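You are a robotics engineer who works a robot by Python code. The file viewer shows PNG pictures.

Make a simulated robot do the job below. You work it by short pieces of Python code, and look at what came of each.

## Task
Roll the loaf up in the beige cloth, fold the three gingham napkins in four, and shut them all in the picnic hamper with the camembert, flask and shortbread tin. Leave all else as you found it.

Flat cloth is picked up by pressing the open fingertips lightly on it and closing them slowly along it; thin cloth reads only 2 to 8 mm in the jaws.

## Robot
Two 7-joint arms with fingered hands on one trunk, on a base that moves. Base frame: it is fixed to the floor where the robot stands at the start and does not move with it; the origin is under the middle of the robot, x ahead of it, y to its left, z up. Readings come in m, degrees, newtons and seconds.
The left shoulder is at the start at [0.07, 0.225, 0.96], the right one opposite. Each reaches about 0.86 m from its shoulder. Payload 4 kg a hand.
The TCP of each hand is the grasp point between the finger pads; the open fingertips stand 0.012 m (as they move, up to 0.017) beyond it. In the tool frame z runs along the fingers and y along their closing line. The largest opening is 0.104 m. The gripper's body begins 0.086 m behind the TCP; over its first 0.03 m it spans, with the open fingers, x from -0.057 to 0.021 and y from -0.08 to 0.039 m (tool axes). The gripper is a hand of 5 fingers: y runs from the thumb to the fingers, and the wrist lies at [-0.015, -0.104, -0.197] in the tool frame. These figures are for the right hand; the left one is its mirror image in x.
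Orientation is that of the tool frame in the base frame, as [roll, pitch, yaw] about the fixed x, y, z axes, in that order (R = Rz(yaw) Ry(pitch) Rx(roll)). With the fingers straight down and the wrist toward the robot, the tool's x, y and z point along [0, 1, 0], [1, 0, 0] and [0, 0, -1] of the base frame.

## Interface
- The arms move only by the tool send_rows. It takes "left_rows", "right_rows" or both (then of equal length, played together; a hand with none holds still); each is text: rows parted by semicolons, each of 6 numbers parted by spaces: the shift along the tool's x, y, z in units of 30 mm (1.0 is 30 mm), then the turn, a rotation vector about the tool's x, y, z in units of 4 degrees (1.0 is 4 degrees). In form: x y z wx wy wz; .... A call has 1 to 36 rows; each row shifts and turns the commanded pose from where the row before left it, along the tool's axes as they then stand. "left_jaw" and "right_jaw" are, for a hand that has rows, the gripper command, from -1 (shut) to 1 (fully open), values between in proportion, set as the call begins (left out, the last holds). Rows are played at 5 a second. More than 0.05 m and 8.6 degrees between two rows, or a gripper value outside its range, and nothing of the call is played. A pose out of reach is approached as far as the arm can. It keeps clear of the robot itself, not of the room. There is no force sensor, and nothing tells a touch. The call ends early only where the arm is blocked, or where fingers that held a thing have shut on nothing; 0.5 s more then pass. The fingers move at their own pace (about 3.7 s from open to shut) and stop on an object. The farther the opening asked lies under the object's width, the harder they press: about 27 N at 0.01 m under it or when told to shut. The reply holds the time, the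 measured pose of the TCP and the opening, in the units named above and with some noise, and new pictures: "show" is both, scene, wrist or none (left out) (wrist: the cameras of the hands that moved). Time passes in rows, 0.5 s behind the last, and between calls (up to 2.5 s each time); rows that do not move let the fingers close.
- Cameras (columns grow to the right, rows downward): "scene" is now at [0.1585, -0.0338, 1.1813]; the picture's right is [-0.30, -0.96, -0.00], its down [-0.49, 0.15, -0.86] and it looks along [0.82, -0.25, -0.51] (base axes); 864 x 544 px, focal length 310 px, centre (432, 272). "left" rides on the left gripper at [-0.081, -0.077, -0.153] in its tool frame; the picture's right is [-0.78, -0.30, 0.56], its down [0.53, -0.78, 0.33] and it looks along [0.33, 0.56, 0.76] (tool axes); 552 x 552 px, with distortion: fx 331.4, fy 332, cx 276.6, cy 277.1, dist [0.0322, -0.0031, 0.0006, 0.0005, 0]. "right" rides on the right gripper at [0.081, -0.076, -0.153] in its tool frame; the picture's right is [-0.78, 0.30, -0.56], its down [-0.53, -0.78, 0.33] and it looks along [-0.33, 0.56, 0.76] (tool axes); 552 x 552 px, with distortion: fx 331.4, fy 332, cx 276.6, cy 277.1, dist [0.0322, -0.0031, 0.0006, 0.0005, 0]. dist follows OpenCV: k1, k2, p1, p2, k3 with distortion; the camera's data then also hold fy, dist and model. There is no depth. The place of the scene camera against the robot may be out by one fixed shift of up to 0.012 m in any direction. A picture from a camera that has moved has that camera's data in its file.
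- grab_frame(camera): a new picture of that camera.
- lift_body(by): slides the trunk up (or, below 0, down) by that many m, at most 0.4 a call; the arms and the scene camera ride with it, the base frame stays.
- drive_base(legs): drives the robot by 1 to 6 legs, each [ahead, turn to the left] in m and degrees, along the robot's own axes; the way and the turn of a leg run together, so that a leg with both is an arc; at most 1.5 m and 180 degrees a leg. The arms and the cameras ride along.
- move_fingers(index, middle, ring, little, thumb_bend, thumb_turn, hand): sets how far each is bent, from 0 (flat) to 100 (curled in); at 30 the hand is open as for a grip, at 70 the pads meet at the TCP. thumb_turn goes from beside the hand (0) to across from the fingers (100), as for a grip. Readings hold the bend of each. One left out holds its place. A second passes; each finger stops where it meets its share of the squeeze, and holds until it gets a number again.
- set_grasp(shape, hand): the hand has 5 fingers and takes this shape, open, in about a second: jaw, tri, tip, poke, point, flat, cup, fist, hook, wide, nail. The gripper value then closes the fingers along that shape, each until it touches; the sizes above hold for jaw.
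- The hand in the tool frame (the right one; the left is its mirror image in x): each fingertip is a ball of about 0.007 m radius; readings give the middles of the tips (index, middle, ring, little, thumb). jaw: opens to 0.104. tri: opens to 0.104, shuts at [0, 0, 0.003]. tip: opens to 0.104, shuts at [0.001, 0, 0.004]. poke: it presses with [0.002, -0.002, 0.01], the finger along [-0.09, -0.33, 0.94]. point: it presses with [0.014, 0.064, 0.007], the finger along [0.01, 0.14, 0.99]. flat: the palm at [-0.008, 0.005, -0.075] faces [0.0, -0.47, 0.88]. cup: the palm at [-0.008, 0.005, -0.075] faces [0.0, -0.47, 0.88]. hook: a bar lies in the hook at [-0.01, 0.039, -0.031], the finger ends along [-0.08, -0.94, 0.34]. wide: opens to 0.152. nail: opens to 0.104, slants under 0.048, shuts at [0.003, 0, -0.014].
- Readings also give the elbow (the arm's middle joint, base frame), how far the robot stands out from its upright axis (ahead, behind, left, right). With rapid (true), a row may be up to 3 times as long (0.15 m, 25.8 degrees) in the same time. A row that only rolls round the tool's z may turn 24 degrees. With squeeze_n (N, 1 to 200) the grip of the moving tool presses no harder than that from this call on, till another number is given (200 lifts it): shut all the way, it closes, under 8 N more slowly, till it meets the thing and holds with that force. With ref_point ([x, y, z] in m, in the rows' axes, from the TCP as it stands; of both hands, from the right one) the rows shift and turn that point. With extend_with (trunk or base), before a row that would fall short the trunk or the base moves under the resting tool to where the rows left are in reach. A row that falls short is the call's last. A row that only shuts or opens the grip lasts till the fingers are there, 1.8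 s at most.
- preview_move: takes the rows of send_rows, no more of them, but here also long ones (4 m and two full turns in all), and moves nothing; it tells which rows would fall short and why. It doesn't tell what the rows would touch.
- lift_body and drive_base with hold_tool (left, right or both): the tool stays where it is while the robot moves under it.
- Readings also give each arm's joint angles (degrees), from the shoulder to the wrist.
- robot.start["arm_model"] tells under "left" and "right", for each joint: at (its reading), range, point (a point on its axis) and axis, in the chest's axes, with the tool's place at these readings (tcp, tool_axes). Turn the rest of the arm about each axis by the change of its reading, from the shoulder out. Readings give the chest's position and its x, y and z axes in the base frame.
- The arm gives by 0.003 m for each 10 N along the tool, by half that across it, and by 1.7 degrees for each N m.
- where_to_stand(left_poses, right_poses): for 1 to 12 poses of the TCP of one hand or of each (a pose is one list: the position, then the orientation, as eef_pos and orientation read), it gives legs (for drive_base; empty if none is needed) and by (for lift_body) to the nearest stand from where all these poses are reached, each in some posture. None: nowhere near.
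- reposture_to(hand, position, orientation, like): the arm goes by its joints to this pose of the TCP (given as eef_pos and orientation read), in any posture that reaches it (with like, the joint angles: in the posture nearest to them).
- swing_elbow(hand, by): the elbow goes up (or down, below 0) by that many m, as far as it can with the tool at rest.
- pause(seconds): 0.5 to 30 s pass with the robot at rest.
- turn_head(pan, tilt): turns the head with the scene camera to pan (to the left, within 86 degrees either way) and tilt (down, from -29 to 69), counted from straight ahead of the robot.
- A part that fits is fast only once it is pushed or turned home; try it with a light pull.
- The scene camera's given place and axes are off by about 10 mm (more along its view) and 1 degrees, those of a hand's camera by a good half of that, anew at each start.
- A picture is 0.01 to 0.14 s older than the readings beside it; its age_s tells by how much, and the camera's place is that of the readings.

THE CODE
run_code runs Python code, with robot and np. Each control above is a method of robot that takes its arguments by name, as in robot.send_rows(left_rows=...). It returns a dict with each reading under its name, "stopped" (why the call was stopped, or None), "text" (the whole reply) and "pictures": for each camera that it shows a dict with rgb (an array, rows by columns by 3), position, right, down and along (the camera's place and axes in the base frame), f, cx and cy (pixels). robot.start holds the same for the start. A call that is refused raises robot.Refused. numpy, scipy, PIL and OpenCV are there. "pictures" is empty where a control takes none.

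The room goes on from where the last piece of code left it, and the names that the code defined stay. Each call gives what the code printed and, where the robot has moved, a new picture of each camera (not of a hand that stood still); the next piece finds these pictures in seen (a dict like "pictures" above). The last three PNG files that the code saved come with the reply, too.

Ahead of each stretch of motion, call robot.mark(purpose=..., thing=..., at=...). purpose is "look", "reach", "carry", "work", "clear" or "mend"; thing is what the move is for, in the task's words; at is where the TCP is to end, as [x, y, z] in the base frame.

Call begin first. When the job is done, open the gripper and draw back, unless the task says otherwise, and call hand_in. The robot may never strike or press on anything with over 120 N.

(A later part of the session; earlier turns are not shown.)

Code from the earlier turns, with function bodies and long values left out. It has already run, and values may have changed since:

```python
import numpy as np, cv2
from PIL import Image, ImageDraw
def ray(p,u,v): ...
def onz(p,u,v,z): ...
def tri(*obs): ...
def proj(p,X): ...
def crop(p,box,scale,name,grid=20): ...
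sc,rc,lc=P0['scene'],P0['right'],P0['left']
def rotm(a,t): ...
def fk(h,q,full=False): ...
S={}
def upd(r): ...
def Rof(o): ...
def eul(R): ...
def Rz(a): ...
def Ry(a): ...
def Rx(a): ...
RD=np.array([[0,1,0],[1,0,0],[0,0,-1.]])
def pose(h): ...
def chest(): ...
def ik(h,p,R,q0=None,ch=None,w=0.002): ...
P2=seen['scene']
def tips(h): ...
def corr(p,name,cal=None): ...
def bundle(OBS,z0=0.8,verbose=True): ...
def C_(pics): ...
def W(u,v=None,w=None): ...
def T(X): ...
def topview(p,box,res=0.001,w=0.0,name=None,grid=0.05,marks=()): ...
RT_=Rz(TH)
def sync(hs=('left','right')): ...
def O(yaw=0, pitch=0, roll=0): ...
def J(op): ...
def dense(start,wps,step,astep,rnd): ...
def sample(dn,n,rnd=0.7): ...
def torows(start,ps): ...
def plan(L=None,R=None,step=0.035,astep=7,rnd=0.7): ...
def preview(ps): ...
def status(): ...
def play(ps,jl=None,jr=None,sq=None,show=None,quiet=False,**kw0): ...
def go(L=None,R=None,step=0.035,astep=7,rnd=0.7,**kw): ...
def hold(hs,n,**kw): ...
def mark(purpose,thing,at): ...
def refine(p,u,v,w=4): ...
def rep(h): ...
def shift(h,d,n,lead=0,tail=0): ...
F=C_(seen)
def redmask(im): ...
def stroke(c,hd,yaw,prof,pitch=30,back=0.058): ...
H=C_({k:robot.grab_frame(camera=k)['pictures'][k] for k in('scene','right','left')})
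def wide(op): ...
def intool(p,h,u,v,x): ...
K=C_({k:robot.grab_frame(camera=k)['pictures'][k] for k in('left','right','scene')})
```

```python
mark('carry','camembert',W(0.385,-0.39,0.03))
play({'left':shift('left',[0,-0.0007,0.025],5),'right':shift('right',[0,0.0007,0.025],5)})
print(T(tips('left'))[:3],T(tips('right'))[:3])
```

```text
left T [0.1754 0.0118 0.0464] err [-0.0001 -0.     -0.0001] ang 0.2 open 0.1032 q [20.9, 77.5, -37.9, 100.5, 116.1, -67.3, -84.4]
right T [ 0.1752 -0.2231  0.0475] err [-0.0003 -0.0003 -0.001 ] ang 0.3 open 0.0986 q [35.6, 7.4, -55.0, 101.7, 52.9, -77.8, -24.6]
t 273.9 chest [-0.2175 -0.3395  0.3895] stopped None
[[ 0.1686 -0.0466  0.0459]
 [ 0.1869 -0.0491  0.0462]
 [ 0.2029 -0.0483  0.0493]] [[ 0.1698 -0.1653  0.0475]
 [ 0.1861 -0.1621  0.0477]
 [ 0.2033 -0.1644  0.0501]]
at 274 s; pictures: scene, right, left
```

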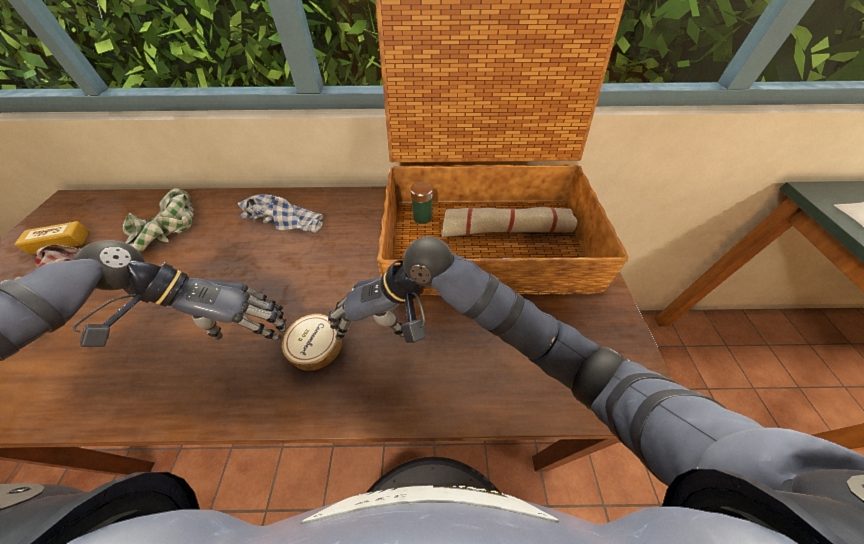

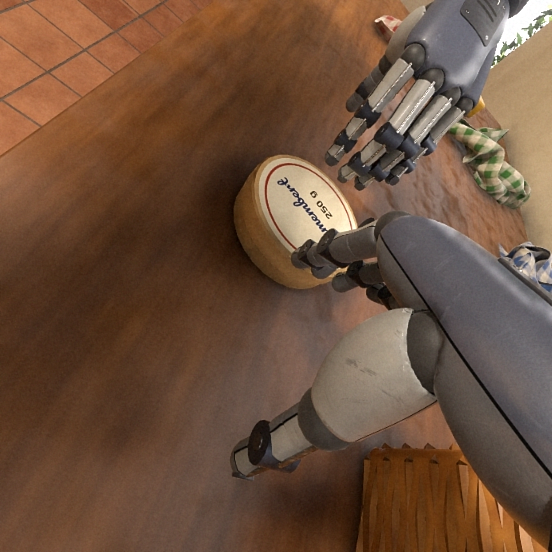

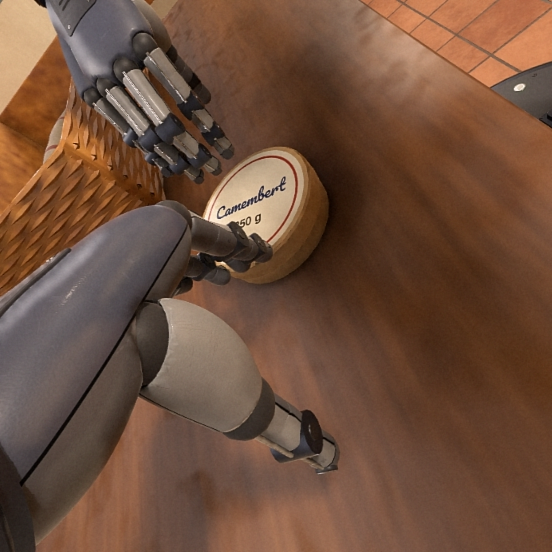

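```python
def clampR(h,slant=10,phi=12,yaw=0):
    sg=1 if h=='right' else -1
    # fingers down, palm toward the other hand
    Rt=Ry(-phi)@Rz(-90*sg)@Ry(62+slant)@RD
    return RT_@Rz(yaw)@Rt
def clamp_pose(h,c,gap,slant=10,phi=12):
    sg=1 if h=='right' else -1
    R=clampR(h,slant,phi);tip=np.array([-0.0200*sg,0.1025,-0.0215])
    X=W(c[0],c[1]-sg*gap,c[2]);return X-R@tip,R
for h in('left','right'):
    sg=1 if h=='right' else -1
    for c in([0.174,-0.105,0.016],[0.25,-0.3,0.17],[0.39,-0.5,0.17],[0.39,-0.56,0.022]):
        p,R=clamp_pose(h,c,0.061)
        for q0 in([40,20,-50,90,30,-70,130],[40,20,-20,90,-60,-70,150]):
            print(h,c,ik(h,p,R,q0))
    tp=np.array([[0.0125*sg,0.0967,-0.0244],[-0.0106*sg,0.1064,-0.0204],[-0.0317*sg,0.0968,-0.023],[-0.0545*sg,0.0744,-0.0359],[0.0425*sg,0.0567,-0.0482],[-0.015*sg,-0.104,-0.197],[0.081*sg,-0.076,-0.153],[-0.008*sg,0.005,-0.075]])
    print(T(p+tp@R.T))
```

```text
left [0.174, -0.105, 0.016] (array([ -6.4,  39.1,  14.9, 121.6,  77.6, -96.7, 106.5]), 0.0, 0.0, array([ 0.411, -1.01 ,  0.936]))
left [0.174, -0.105, 0.016] (array([  -0.5,   23.7,   22. ,  121.6,   67.7, -113. ,  101.2]), 0.0, 0.0, array([ 0.443, -1.08 ,  0.89 ]))
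left [0.25, -0.3, 0.17] (array([ 47.2,  33.4, -29.7, 120.9,  77.4, -96.7, 150.2]), 0.0, 0.0, array([ 0.64 , -1.028,  1.011]))
left [0.25, -0.3, 0.17] (array([  40.2,   18.5,  -16.3,  120.9,   67.3, -113. ,  144.8]), 0.0, 0.0, array([ 0.647, -1.102,  0.961]))
left [0.39, -0.5, 0.17] (array([ 63.1,  -3.7, -37.8,  73.3,  54.6, -90.4, 138.3]), 0.0, 0.0, array([ 0.741, -1.227,  1.055]))
left [0.39, -0.5, 0.17] (array([  54.9,  -21. ,  -12.2,   73.3,   26.2, -103.6,  122.7]), 0.0, 0.0, array([ 0.711, -1.319,  1.029]))
left [0.39, -0.56, 0.022] (array([ 52.8, -10.5, -43.4,  58.9,  46.7, -72.4, 130.1]), 0.0, 0.0, array([ 0.71 , -1.27 ,  1.007]))
left [0.39, -0.56, 0.022] (array([ 45.9, -21. , -22.2,  58.9,  26.5, -80.3, 119.2]), 0.0, 0.0, array([ 0.681, -1.324,  0.99 ]))
[[ 0.4205 -0.498   0.035 ]
 [ 0.4    -0.4988  0.02  ]
 [ 0.3773 -0.4993  0.0253]
 [ 0.3498 -0.494   0.0453]
 [ 0.4404 -0.4878  0.0857]
 [ 0.3428 -0.3959  0.2682]
 [ 0.445  -0.4291  0.2488]
 [ 0.379  -0.4782  0.1314]]
right [0.174, -0.105, 0.016] (array([ 30. ,  -5. , -57.7, 104.5,  29.2, -85.7, 156.5]), 0.0, 0.0, array([ 0.647, -1.608,  0.912]))
right [0.174, -0.105, 0.016] (array([ 11.9, -20.1, -41.9, 104.5,  11.2, -94.3, 133.4]), 0.0, 0.0, array([ 0.545, -1.536,  0.894]))
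right [0.25, -0.3, 0.17] (array([ 50.3,  19.2, -36.3, 117.5,  67. , -99.2, 156. ]), 0.0, 0.0, array([ 0.739, -1.743,  1.   ]))
right [0.25, -0.3, 0.17] (array([  42.6,    6.5,  -24.6,  117.5,   56.3, -113. ,  148.2]), 0.0, 0.0, array([ 0.716, -1.676,  0.96 ]))
right [0.39, -0.5, 0.17] (array([  55.5,   32.2,  -22.8,   84.1,   77.4, -100.9,  117.9]), 0.0, 0.0, array([ 0.737, -1.816,  1.045]))
right [0.39, -0.5, 0.17] (array([  52.1,   20.5,   -7. ,   84.1,   62.5, -113. ,  113.3]), 0.0, 0.0, array([ 0.744, -1.759,  1.015]))
right [0.39, -0.56, 0.022] (array([ 40.8,  35.7, -21.3,  75.5,  75.5, -89.2,  98.8]), 0.0, 0.0, array([ 0.686, -1.838,  0.996]))
right [0.39, -0.56, 0.022] (array([  39.8,    8.8,   17.1,   75.5,   35.6, -113. ,   82.4]), 0.0, 0.0, array([ 0.706, -1.705,  0.952]))
[[ 0.4205 -0.622   0.035 ]
 [ 0.4    -0.6212  0.02  ]
 [ 0.3773 -0.6207  0.0253]
 [ 0.3498 -0.626   0.0453]
 [ 0.4404 -0.6322  0.0857]
 [ 0.3428 -0.7241  0.2682]
 [ 0.445  -0.6909  0.2488]
 [ 0.379  -0.6418  0.1314]]
at 274 s; pictures: none, as the robot has not moved
```

```python
K=C_(seen)
topview(K['scene'],(0.06,0.30,-0.3,0.1),0.0004,w=0.034,name='a.png',grid=0.02)
PH=18
cb=[0.174,-0.105]
pl=clamp_pose('left',[*cb,0.075],0.10,phi=PH);pr=clamp_pose('right',[*cb,0.075],0.10,phi=PH)
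print(T(pl[0]),T(pr[0]))
ps=plan(L=[(W(0.18,0.05,0.12),O(-55,0)),(W(0.19,0.06,0.16),O(10,-25)),pl],R=[(W(0.18,-0.27,0.12),O(55,0)),(W(0.19,-0.28,0.16),O(-10,-25)),pr],astep=8)
print(len(ps['left']),preview(ps))
```

```text
[ 0.165  -0.0571  0.1676] [ 0.165  -0.1529  0.1676]
26 every row is in reach
left fingertips at the last pose, as now bent (base frame): [[0.765, -1.116, 0.916], [0.749, -1.117, 0.908], [0.733, -1.116, 0.905], [0.714, -1.1, 0.908], [0.727, -1.155, 1.02]]
right fingertips at the last pose, as now bent (base frame): [[0.776, -1.242, 0.915], [0.761, -1.245, 0.907], [0.744, -1.249, 0.904], [0.729, -1.266, 0.91], [0.733, -1.212, 1.02]]
at 274 s; pictures: scene, a.png
```

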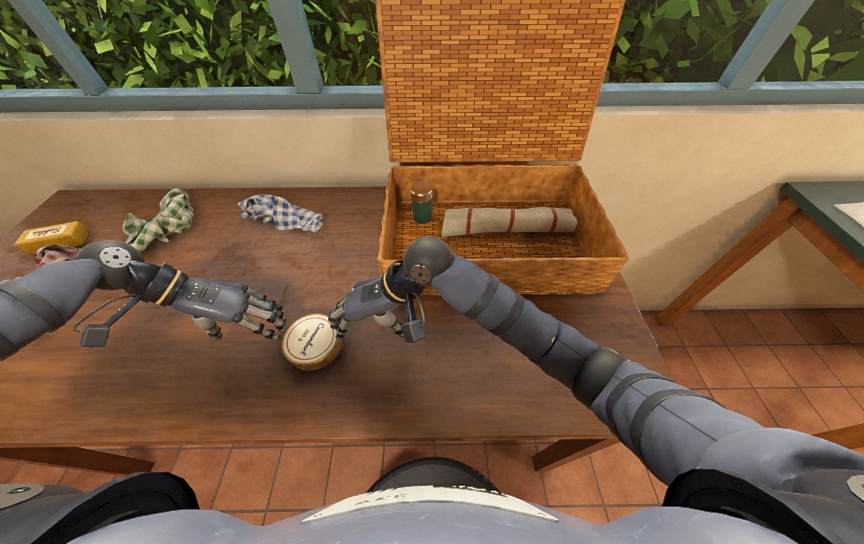

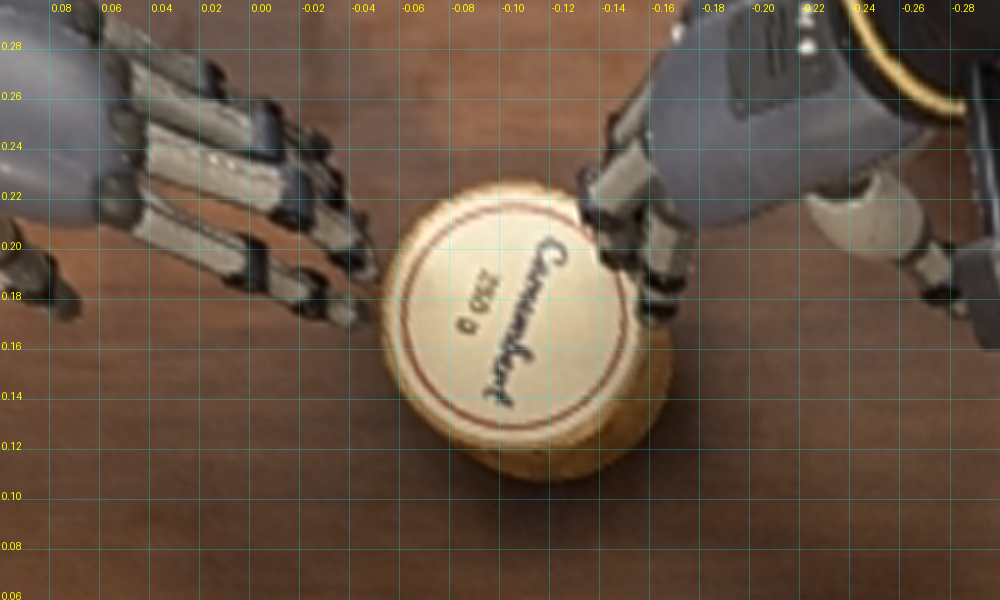

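```python
mark('mend','camembert, with both flat hands',clamp_pose('left',[0.1735,-0.106,0.016],0.06,phi=PH)[0])
cb=[0.1735,-0.106]
pl=clamp_pose('left',[*cb,0.06],0.105,phi=PH);pr=clamp_pose('right',[*cb,0.06],0.105,phi=PH)
go(L=[(W(0.18,0.05,0.12),O(-55,0)),(W(0.19,0.06,0.16),O(10,-25)),pl],R=[(W(0.18,-0.27,0.12),O(55,0)),(W(0.19,-0.28,0.16),O(-10,-25)),pr],astep=8)
for h in('left','right'): upd(robot.set_grasp(shape='flat',hand=h))
go(L=[clamp_pose('left',[*cb,0.015],0.082,phi=PH)],R=[clamp_pose('right',[*cb,0.015],0.082,phi=PH)],step=0.012)
print(T(tips('left')),T(tips('right')))
```

```text
left T [ 0.1645 -0.0537  0.1527] err [ 0.     -0.0005  0.0001] ang 0.3 open 0.1032 q [8.3, 105.5, -37.7, 123.3, 132.0, -33.3, 79.6]
right T [ 0.1645 -0.159   0.1518] err [ 0.     -0.0002 -0.0008] ang 0.3 open 0.0986 q [37.9, 4.6, -62.3, 117.8, 33.2, -87.4, 165.3]
t 279.6 chest [-0.2173 -0.3397  0.3896] stopped None
left T [ 0.1641 -0.0765  0.1074] err [-0.0003 -0.0004 -0.0002] ang 0.3 open 0.0 q [-0.7, 96.9, -31.8, 123.1, 116.3, -30.6, 89.9]
right T [ 0.164  -0.1361  0.1061] err [-0.0004 -0.0002 -0.0015] ang 0.3 open 0.096 q [35.0, 3.5, -66.5, 111.4, 28.7, -80.2, 164.1]
t 283.2 chest [-0.2175 -0.3395  0.3893] stopped None
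[[ 0.2    -0.0274  0.0324]
 [ 0.1841 -0.0254  0.014 ]
 [ 0.1604 -0.0234  0.0158]
 [ 0.1316 -0.0225  0.0348]
 [ 0.2154 -0.0144  0.0838]] [[ 0.2004 -0.19    0.0304]
 [ 0.1825 -0.1872  0.0122]
 [ 0.1596 -0.1894  0.0138]
 [ 0.131  -0.1941  0.0312]
 [ 0.2157 -0.1988  0.0806]]
at 283 s; pictures: scene, right, left
```

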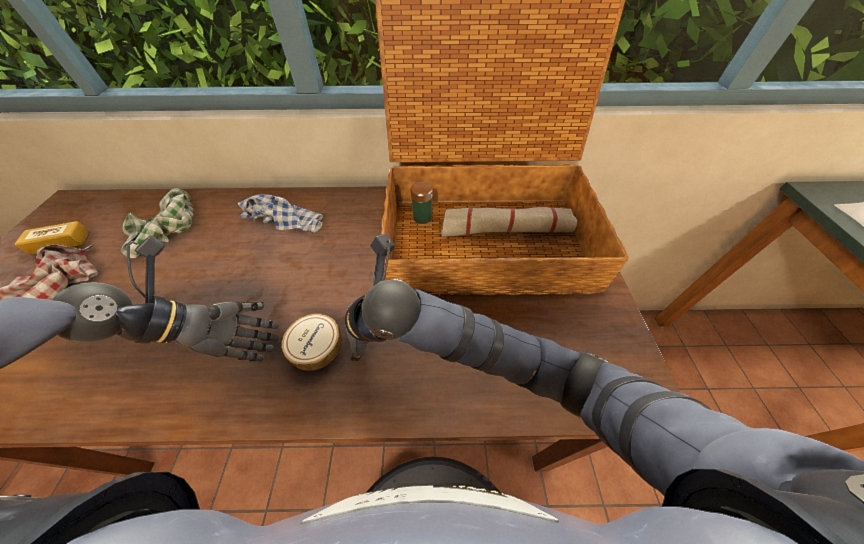

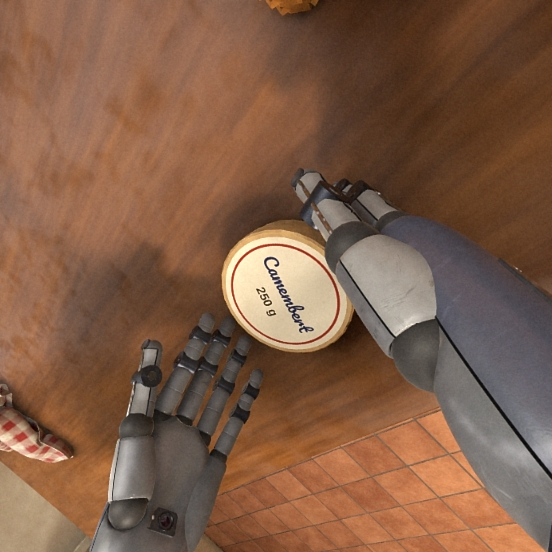

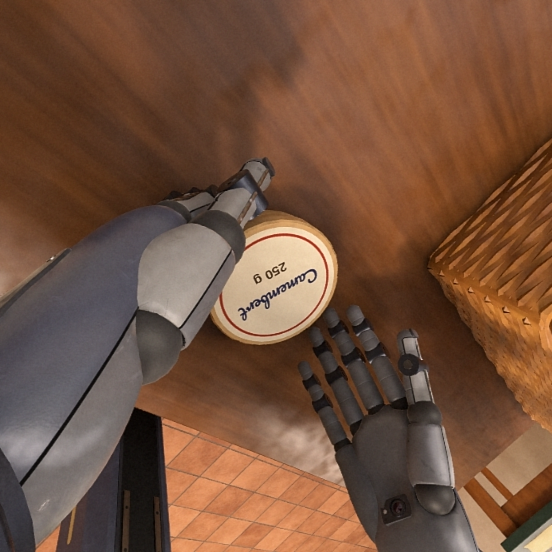

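```python
def both(c,gap,dz=(0,0)): return clamp_pose('left',[c[0],c[1],c[2]+dz[0]],gap,phi=PH),clamp_pose('right',[c[0],c[1],c[2]+dz[1]],gap,phi=PH)
DZ=(0,0.0015)
l,r_=both([0.175,-0.106,0.015],0.055,DZ)
go(L=[l],R=[r_],step=0.006,rnd=0.4)
print(T(tips('left'))[:3],T(tips('right'))[:3],S['left_bend'],S['right_bend'])
```

```text
left T [ 0.1653 -0.1026  0.1069] err [-0.0007  0.0006 -0.0007] ang 0.5 open 0.0 q [-1.9, 91.7, -27.5, 126.0, 102.9, -33.7, 103.3]
right T [ 0.1653 -0.1093  0.1077] err [-0.0007 -0.0004 -0.0014] ang 0.3 open 0.096 q [36.3, -0.8, -67.7, 106.9, 27.7, -80.1, 165.0]
t 285.0 chest [-0.2175 -0.3394  0.3895] stopped None
[[ 0.2013 -0.0531  0.0321]
 [ 0.1856 -0.0488  0.0141]
 [ 0.1602 -0.0473  0.0148]] [[ 0.2015 -0.1637  0.0323]
 [ 0.1839 -0.1626  0.0142]
 [ 0.1596 -0.1638  0.0167]] [1.0, 0.0, 0.0, 3.0, 70.0, 0.0] [0.0, 0.0, 0.0, 0.0, 70.0, 0.0]
at 285 s; pictures: scene, right, left
```

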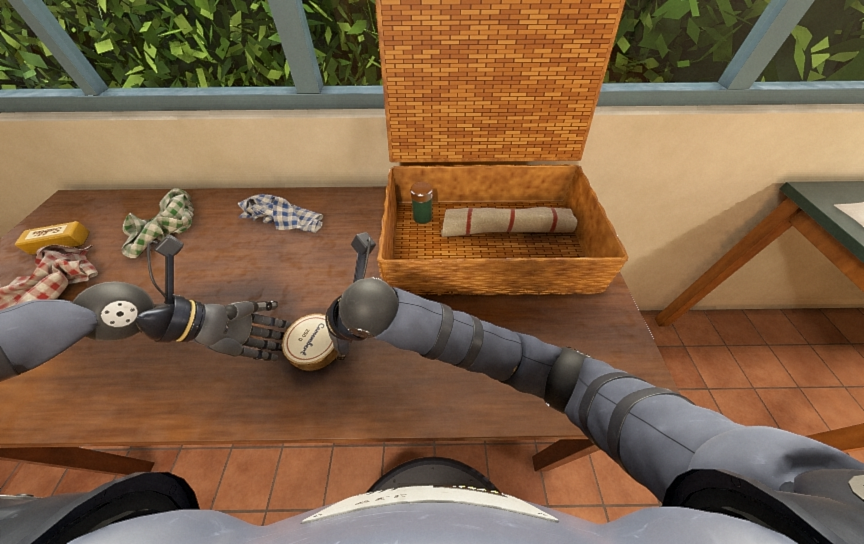

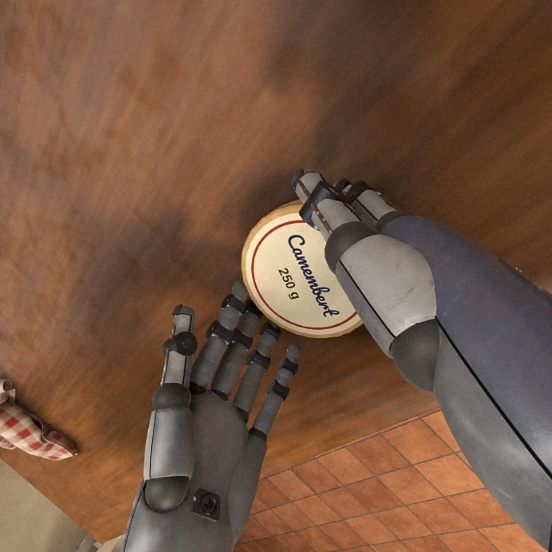

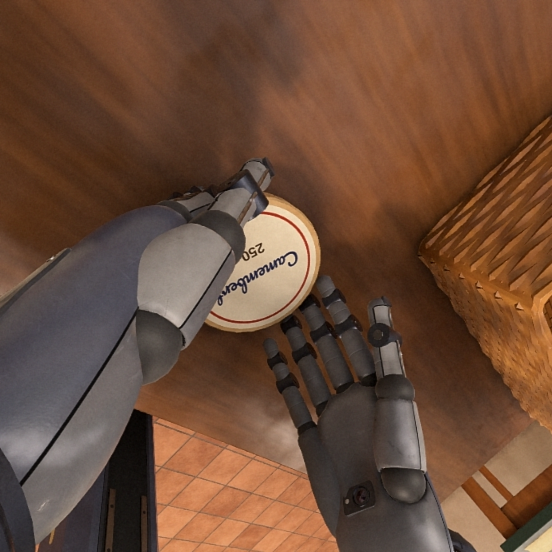

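```python
GAP=0.049
l,r_=both([0.175,-0.106,0.015],GAP,DZ)
go(L=[l],R=[r_],step=0.004,rnd=0.3)
print(T(tips('left'))[:3],T(tips('right'))[:3])
mark('carry','camembert',both([0.39,-0.57,0.022],GAP)[0][0])
l,r_=both([0.175,-0.106,0.04],GAP,DZ)
go(L=[l],R=[r_],step=0.008,rnd=0.5)
print(T(tips('left'))[:3],T(tips('right'))[:3])
```

```text
left T [ 0.1657 -0.1059  0.107 ] err [-0.0003  0.0032 -0.0006] ang 1.0 open 0.0 q [-1.6, 90.9, -27.1, 126.7, 99.8, -34.6, 106.5]
right T [ 0.1661 -0.1066  0.1061] err [ 0.0002 -0.0037 -0.003 ] ang 1.2 open 0.096 q [36.6, -1.7, -67.9, 106.0, 27.3, -80.9, 165.1]
t 286.1 chest [-0.2173 -0.3394  0.3895] stopped None
[[ 0.2015 -0.0557  0.0326]
 [ 0.1844 -0.0509  0.0139]
 [ 0.1604 -0.0493  0.016 ]] [[ 0.2019 -0.1623  0.0314]
 [ 0.1858 -0.1635  0.0124]
 [ 0.1604 -0.1647  0.0154]]
left T [ 0.1655 -0.106   0.1311] err [-0.0005  0.0031 -0.0015] ang 1.1 open 0.096 q [-0.1, 95.0, -26.0, 128.6, 104.3, -34.6, 106.5]
right T [ 0.1672 -0.1063  0.1312] err [ 0.0012 -0.0034 -0.0029] ang 1.3 open 0.096 q [41.9, -1.8, -69.1, 107.5, 30.9, -82.8, 169.1]
t 287.6 chest [-0.2173 -0.3392  0.3895] stopped None
[[ 0.203  -0.0478  0.056 ]
 [ 0.1839 -0.0495  0.0387]
 [ 0.1601 -0.0496  0.0401]] [[ 0.2032 -0.1622  0.0568]
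 [ 0.1871 -0.1606  0.04  ]
 [ 0.1617 -0.162   0.0404]]
at 288 s; pictures: scene, right, left
```

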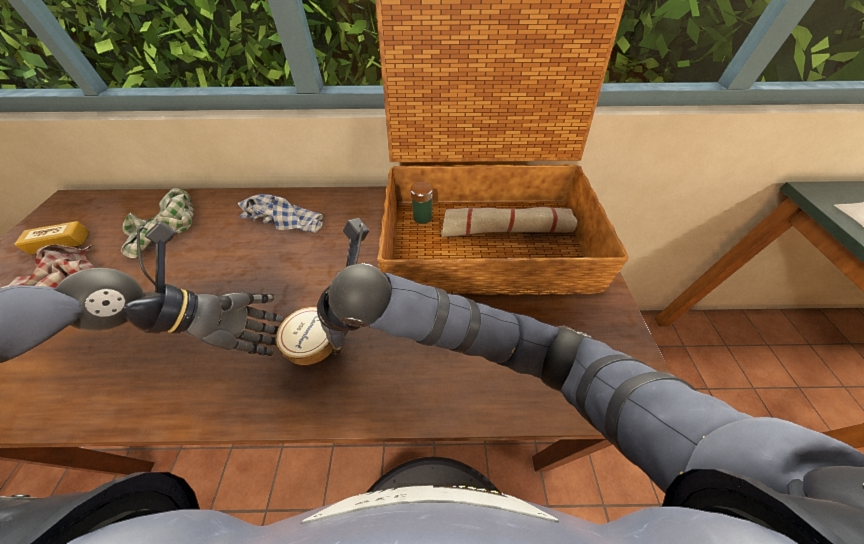

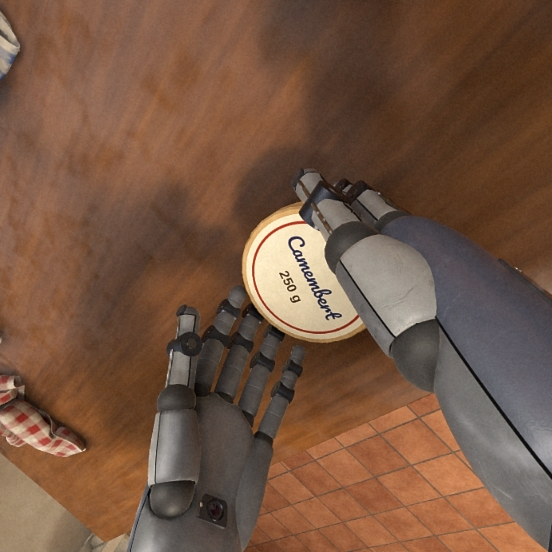

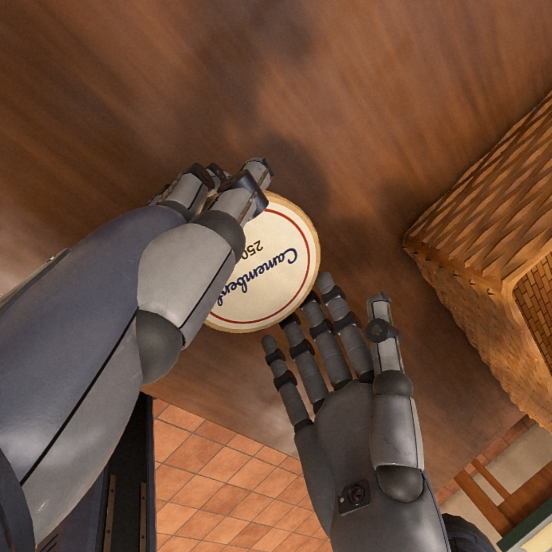

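```python
pts=[([0.175,-0.20,0.04],0.018),([0.18,-0.36,0.06],0.022),([0.195,-0.46,0.15],0.022),([0.29,-0.53,0.16],0.022),([0.392,-0.585,0.15],0.022),([0.392,-0.585,0.06],0.018)]
ps=plan(L=[(*both(c,GAP,DZ)[0],s) for c,s in pts],R=[(*both(c,GAP,DZ)[1],s) for c,s in pts],rnd=1.2)
print(len(ps['left']),preview(ps)[:400])
for h in('left','right'):
    q=S[h+'_joint angles']
    for p,R in ps[h][::4]+[ps[h][-1]]:
        o=ik(h,p,R,q);q=o[0];print(h,o[0],o[1],T(o[3]))
```

```text
37 every row is in reach
left fingertips at the last pose, as now bent (base frame): [[1.042, -1.586, 0.881], [1.023, -1.589, 0.863], [0.999, -1.592, 0.867], [0.971, -1.591, 0.884], [1.054, -1.576, 0.933]]
right fingertips at the last pose, as now bent (base frame): [[1.051, -1.685, 0.882], [1.034, -1.687, 0.863], [1.01, -1.69, 0.867], [0.982, -1.696, 0.883], [1.067, -1.693, 0.933]]
left [ -0.   93.  -25.3 128.9 103.  -35.5 107.9] 0.0 [-0.1261  0.215   0.398 ]
left [-46.4 115.7  12.3 134.3  85.3 -13.  138.9] 0.0 [-0.0239  0.1802  0.477 ]
left [-64.  124.2  36.4 135.6  64.5 -20.2 170. ] 0.0059 [0.0376 0.1513 0.46  ]
left [-64.  143.6  43.1 128.5  80.7 -16.8 170. ] 0.0156 [0.1071 0.0684 0.496 ]
left [-64.  145.   55.8 127.8  88.2 -23.8 170. ] 0.0384 [0.1113 0.0599 0.502 ]
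left [-64.  145.   64.2 125.6  92.2 -26.6 170. ] 0.0736 [0.1113 0.0589 0.505 ]
left [-64.  145.   64.4 120.6  91.2 -23.8 170. ] 0.1277 [0.1113 0.0589 0.505 ]
left [-64.  145.   63.3 115.5  92.8 -21.1 166.6] 0.1872 [0.1113 0.0589 0.504 ]
left [-64.  145.   59.7 114.   92.5 -18.6 165. ] 0.2303 [0.1113 0.0589 0.503 ]
left [-64.  145.   55.4 115.1  89.1 -16.6 166.9] 0.2516 [0.1113 0.0599 0.502 ]
left [-64.  145.   55.4 115.1  89.1 -16.6 166.8] 0.2516 [0.1113 0.0599 0.502 ]
right [ 41.3  -1.  -68.7 108.5  30.9 -81.8 169. ] 0.0 [ 0.0746 -0.5413  0.147 ]
right [ 39.5   9.7 -65.6 118.8  34.5 -82.4 167.4] 0.0 [ 0.0657 -0.6037  0.141 ]
right [ 37.5  23.5 -59.6 128.8  41.9 -81.2 163.9] 0.0 [ 0.0473 -0.6813  0.15  ]
right [ 34.7  39.9 -50.7 135.6  53.5 -76.1 157.6] 0.0 [ 0.0102 -0.7652  0.181 ]
right [ 36.3  52.8 -39.1 138.1  71.3 -74.7 151.5] 0.0 [-0.013  -0.8203  0.23  ]
right [ 38.1  61.6 -28.9 132.7  87.7 -75.5 141.4] 0.0 [-0.034  -0.8504  0.27  ]
right [ 42.5  59.4 -28.2 115.9  92.5 -79.8 127.2] 0.0 [-0.0184 -0.8449  0.272 ]
right [ 49.8  52.9 -30.9  96.   91.8 -84.6 114.1] 0.0 [ 0.0189 -0.8223  0.269 ]
right [ 50.   49.2 -32.9  84.8  89.7 -82.9 104.9] 0.0 [ 0.0323 -0.8085  0.259 ]
right [ 44.8  48.3 -33.7  82.9  88.3 -77.9 100.7] 0.0 [ 0.0226 -0.8045  0.24  ]
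right [ 44.8  48.3 -33.7  82.9  88.3 -77.9 100.7] 0.0 [ 0.0226 -0.8045  0.24  ]
at 288 s; pictures: scene, left
```

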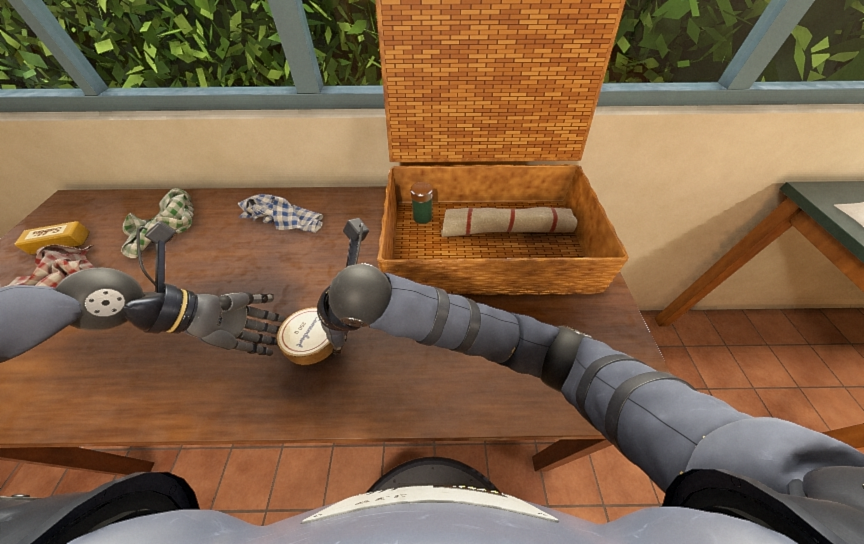

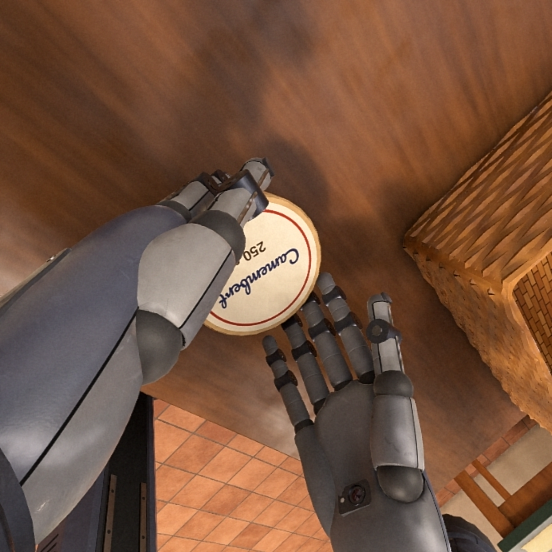

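```python
r=upd(robot.swing_elbow(hand='left',by=-0.13));status()
play(ps);print(T(tips('left'))[:3],T(tips('right'))[:3])
```

```text
left T [ 0.1657 -0.1048  0.1312] err [-0.0003  0.0043 -0.0014] ang 1.4 open 0.0 q [51.9, 92.4, -75.4, 128.7, 101.1, -38.9, 108.3]
right T [ 0.167  -0.1066  0.1314] err [ 0.0011 -0.0038 -0.0027] ang 1.5 open 0.096 q [42.0, -1.9, -68.9, 107.6, 31.0, -83.3, 169.2]
t 292.1 chest [-0.2174 -0.3393  0.3881] stopped None
left T [ 0.3831 -0.5845  0.1499] err [ 0.0002  0.0036 -0.0027] ang 1.6 open 0.0 q [76.9, -3.8, -85.6, 62.1, 75.3, -50.9, 150.4]
right T [ 0.3837 -0.5868  0.1518] err [ 0.0007 -0.0049 -0.0023] ang 1.4 open 0.096 q [40.9, 43.0, -23.1, 83.1, 80.1, -85.2, 100.3]
t 300.7 chest [-0.217  -0.34    0.3879] stopped None
[[ 0.4209 -0.5287  0.0748]
 [ 0.4016 -0.5309  0.057 ]
 [ 0.3779 -0.5289  0.0589]] [[ 0.4196 -0.6428  0.0774]
 [ 0.4014 -0.6399  0.0594]
 [ 0.379  -0.6408  0.0626]]
at 301 s; pictures: scene, right, left
```

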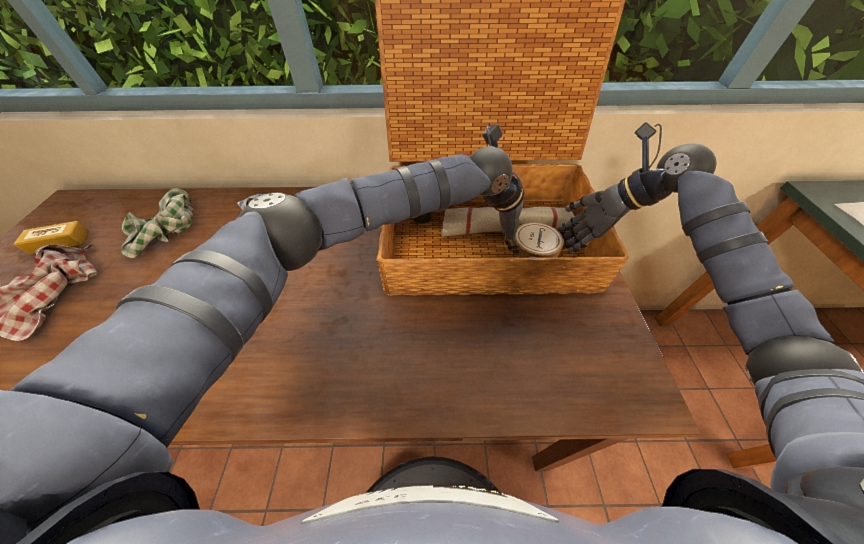

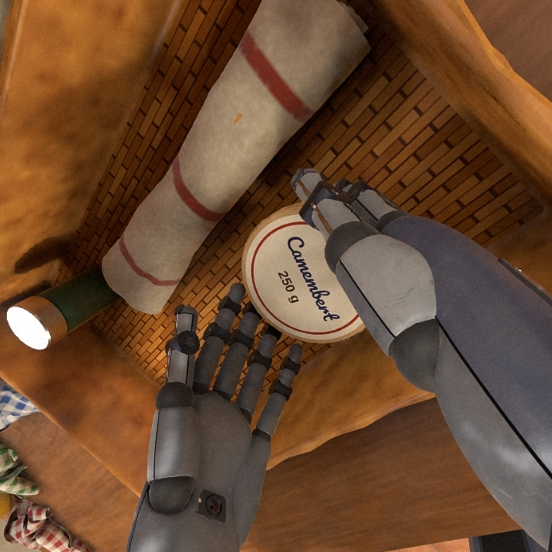

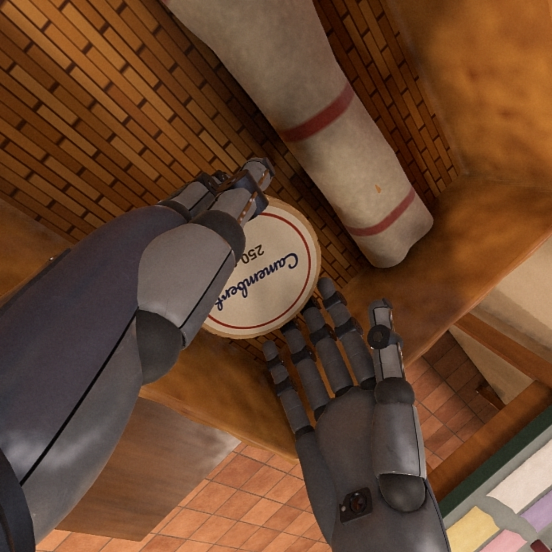

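```python
l,r_=both([0.392,-0.585,0.0235],GAP,DZ)
go(L=[l],R=[r_],step=0.01,rnd=0.5)
mark('clear','camembert',W(0.3,-0.68,0.25))
l,r_=both([0.392,-0.585,0.0245],0.068,DZ)
go(L=[l],R=[r_],step=0.007,rnd=0.3,quiet=True)
go(R=[(*clamp_pose('right',[0.392,-0.588,0.15],0.068,phi=PH),0.025),clamp_pose('right',[0.25,-0.66,0.19],0.068,phi=PH)],step=0.03,quiet=True)
mark('carry','camembert',clamp_pose('left',[0.392,-0.65,0.0245],0.056,phi=PH)[0])
ps=plan(L=[clamp_pose('left',[0.392,-0.652,0.0255],0.056,phi=PH)],step=0.012);print(preview(ps)[:50]);play(ps)
```

```text
left T [ 0.384  -0.5851  0.1139] err [ 0.001   0.003  -0.0022] ang 1.4 open 0.0 q [73.1, -4.7, -86.2, 59.0, 73.8, -48.1, 148.1]
right T [ 0.3843 -0.5869  0.116 ] err [ 0.0013 -0.005  -0.0016] ang 1.3 open 0.096 q [37.9, 41.8, -23.4, 80.8, 79.0, -81.9, 96.9]
t 302.3 chest [-0.2171 -0.3401  0.3879] stopped None
every row is in reach
left fingertips at the last 
left T [ 0.3818 -0.6492  0.1173] err [-0.0011 -0.001  -0.0008] ang 0.2 open 0.0 q [72.8, -17.7, -84.3, 42.3, 75.9, -46.6, 142.2]
right T [ 0.2416 -0.6758  0.2816] err [ 0.0006  0.0001 -0.001 ] ang 0.1 open 0.096 q [19.9, 66.8, 6.7, 104.6, 103.7, -95.1, 106.5]
t 308.9 chest [-0.2174 -0.3398  0.3876] stopped None
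at 309 s; pictures: scene, right, left
```

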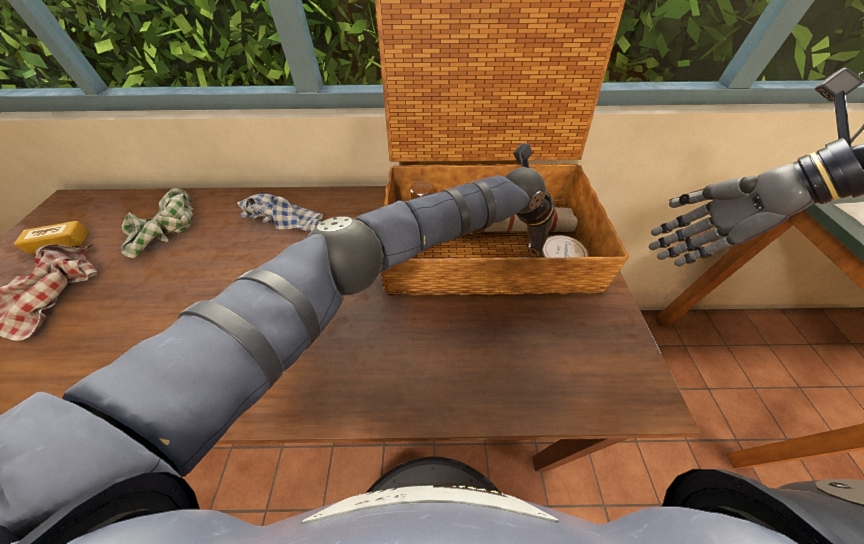

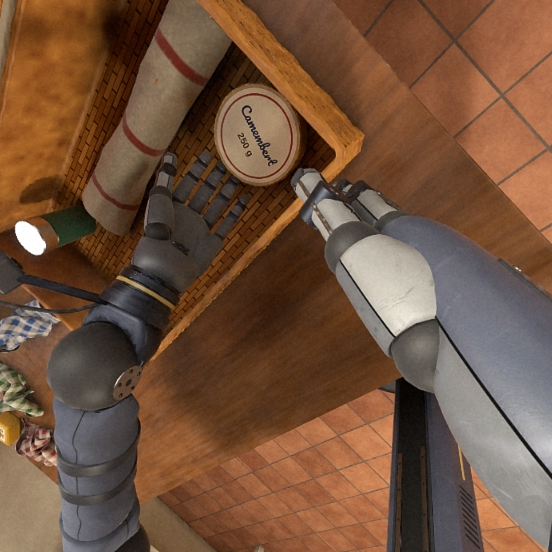

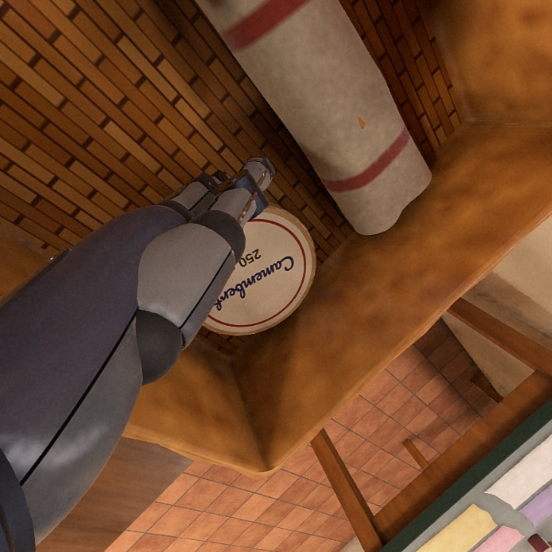

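```python
mark('clear','camembert',W(0.22,-0.04,0.2))
ps=plan(L=[(*clamp_pose('left',[0.392,-0.635,0.05],0.056,phi=PH),0.015),(*clamp_pose('left',[0.385,-0.58,0.17],0.056,phi=PH),0.03),(W(0.30,-0.30,0.27),O(40,-35)),(W(0.22,-0.04,0.21),O(0,10))],
        R=[(W(0.22,-0.68,0.26),O(-40,-30)),(W(0.22,-0.64,0.21),O(0,10))],astep=8,step=0.04)
print(len(ps['left']),preview(ps)[:200]);play(ps)
for h in('left','right'): upd(robot.set_grasp(shape='jaw',hand=h))
print(T(S['left_elbow']),T(S['right_elbow']))
```

```text
24 every row is in reach
left fingertips at the last pose, as now bent (base frame): [[0.888, -1.116, 1.051], [0.895, -1.092, 1.046], [0.884, -1.072, 1.048], [0.857, -1.051, 1.056], [0.846, -1.149, 1.065
left T [ 0.2198 -0.0413  0.2091] err [-0.0002 -0.0013 -0.0009] ang 0.2 open 0.0 q [94.1, 88.4, -94.8, 142.3, 48.5, -64.1, 64.1]
right T [ 0.221  -0.64    0.2085] err [ 0.001   0.     -0.0015] ang 0.3 open 0.096 q [61.2, 86.9, -61.4, 141.7, 48.2, -65.3, 62.7]
t 314.2 chest [-0.217  -0.3398  0.3878] stopped None
[-0.1152  0.2139  0.388 ] [-0.1154 -0.894   0.379 ]
at 316 s; pictures: scene, right, left
```

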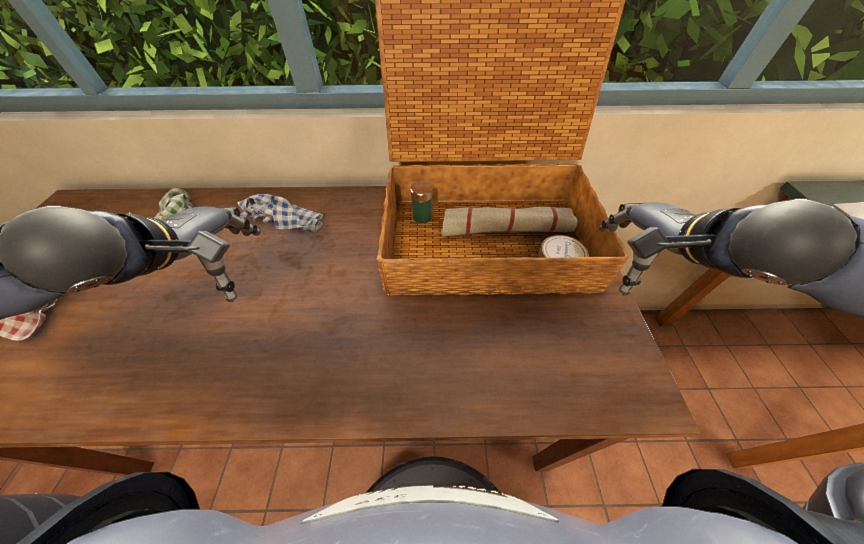

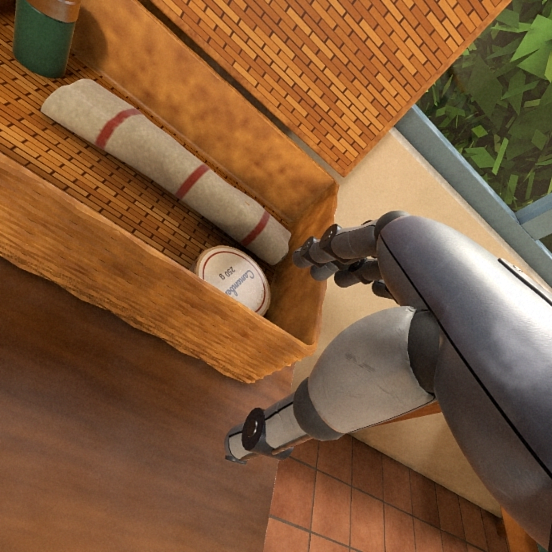

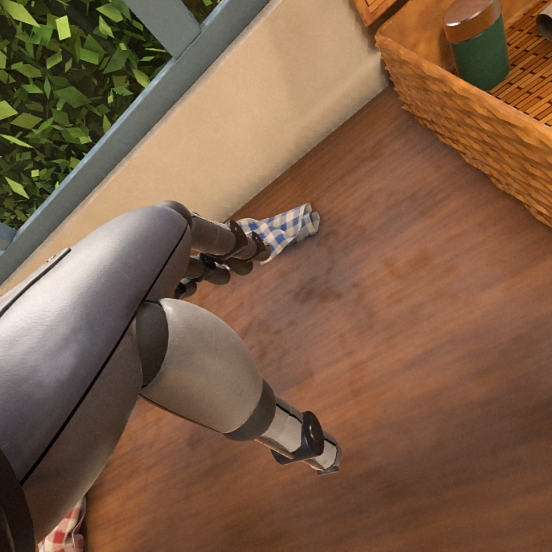

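```python
mark('reach','gingham napkins',W(0.2,0.36,0.21))
r=upd(robot.drive_base(legs=[[-0.13,0],[0,90],[0.30,0],[0.157,-89.6]]));sync();status();print(S['robot x, y, heading'])
```

```text
left T [0.1873 0.3679 0.209 ] err [0. 0. 0.] ang 0.0 open 0.1041 q [93.9, 88.4, -94.6, 142.2, 48.5, -64.2, 64.1]
right T [ 0.1959 -0.2315  0.2088] err [0. 0. 0.] ang 0.0 open 0.0966 q [61.0, 87.0, -61.2, 141.6, 48.4, -65.2, 62.6]
t 327.0 chest [-0.2458  0.0638  0.3878] stopped None
[0.324, -1.0523, 5.8]
at 327 s; pictures: scene, right, left
```

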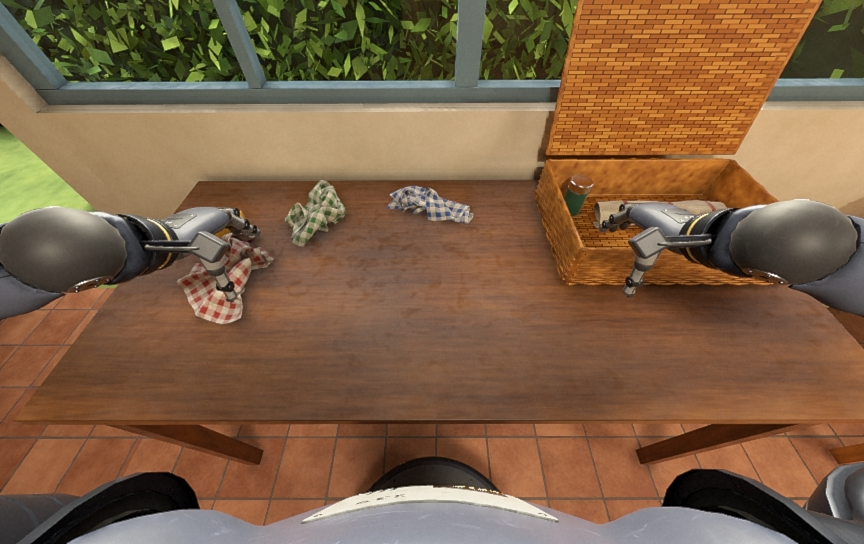

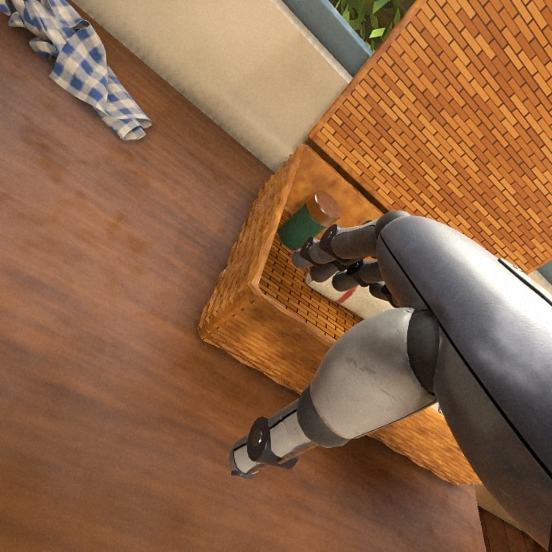

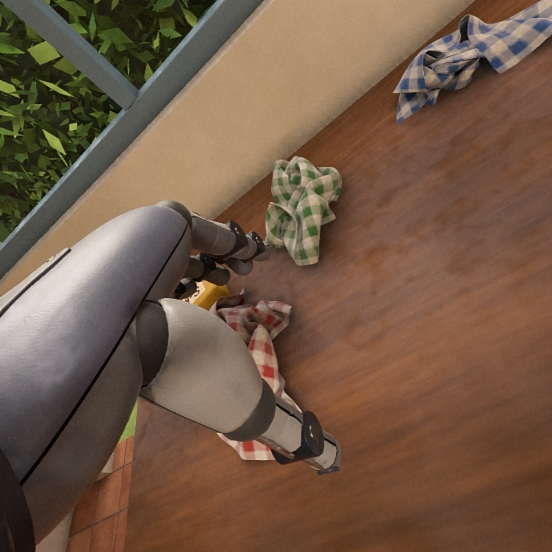

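```python
box=(0.15,0.55,0.40,0.78)
ims=[topview(p,box,0.0006,w=0.004) for p in (F['scene'],corr(rc,'right'),corr(P2,'scene'),H['left'])]
Image.fromarray(np.vstack([np.hstack(ims[:2]),np.hstack(ims[2:])])).save('a.png')
topview(F['scene'],box,0.0004,w=0.004,name='b.png',grid=0.05)
crop(rc,(280,100,420,250),7,'c.png',grid=10)
```

```text
at 327 s; pictures: a.png, b.png, c.png
```

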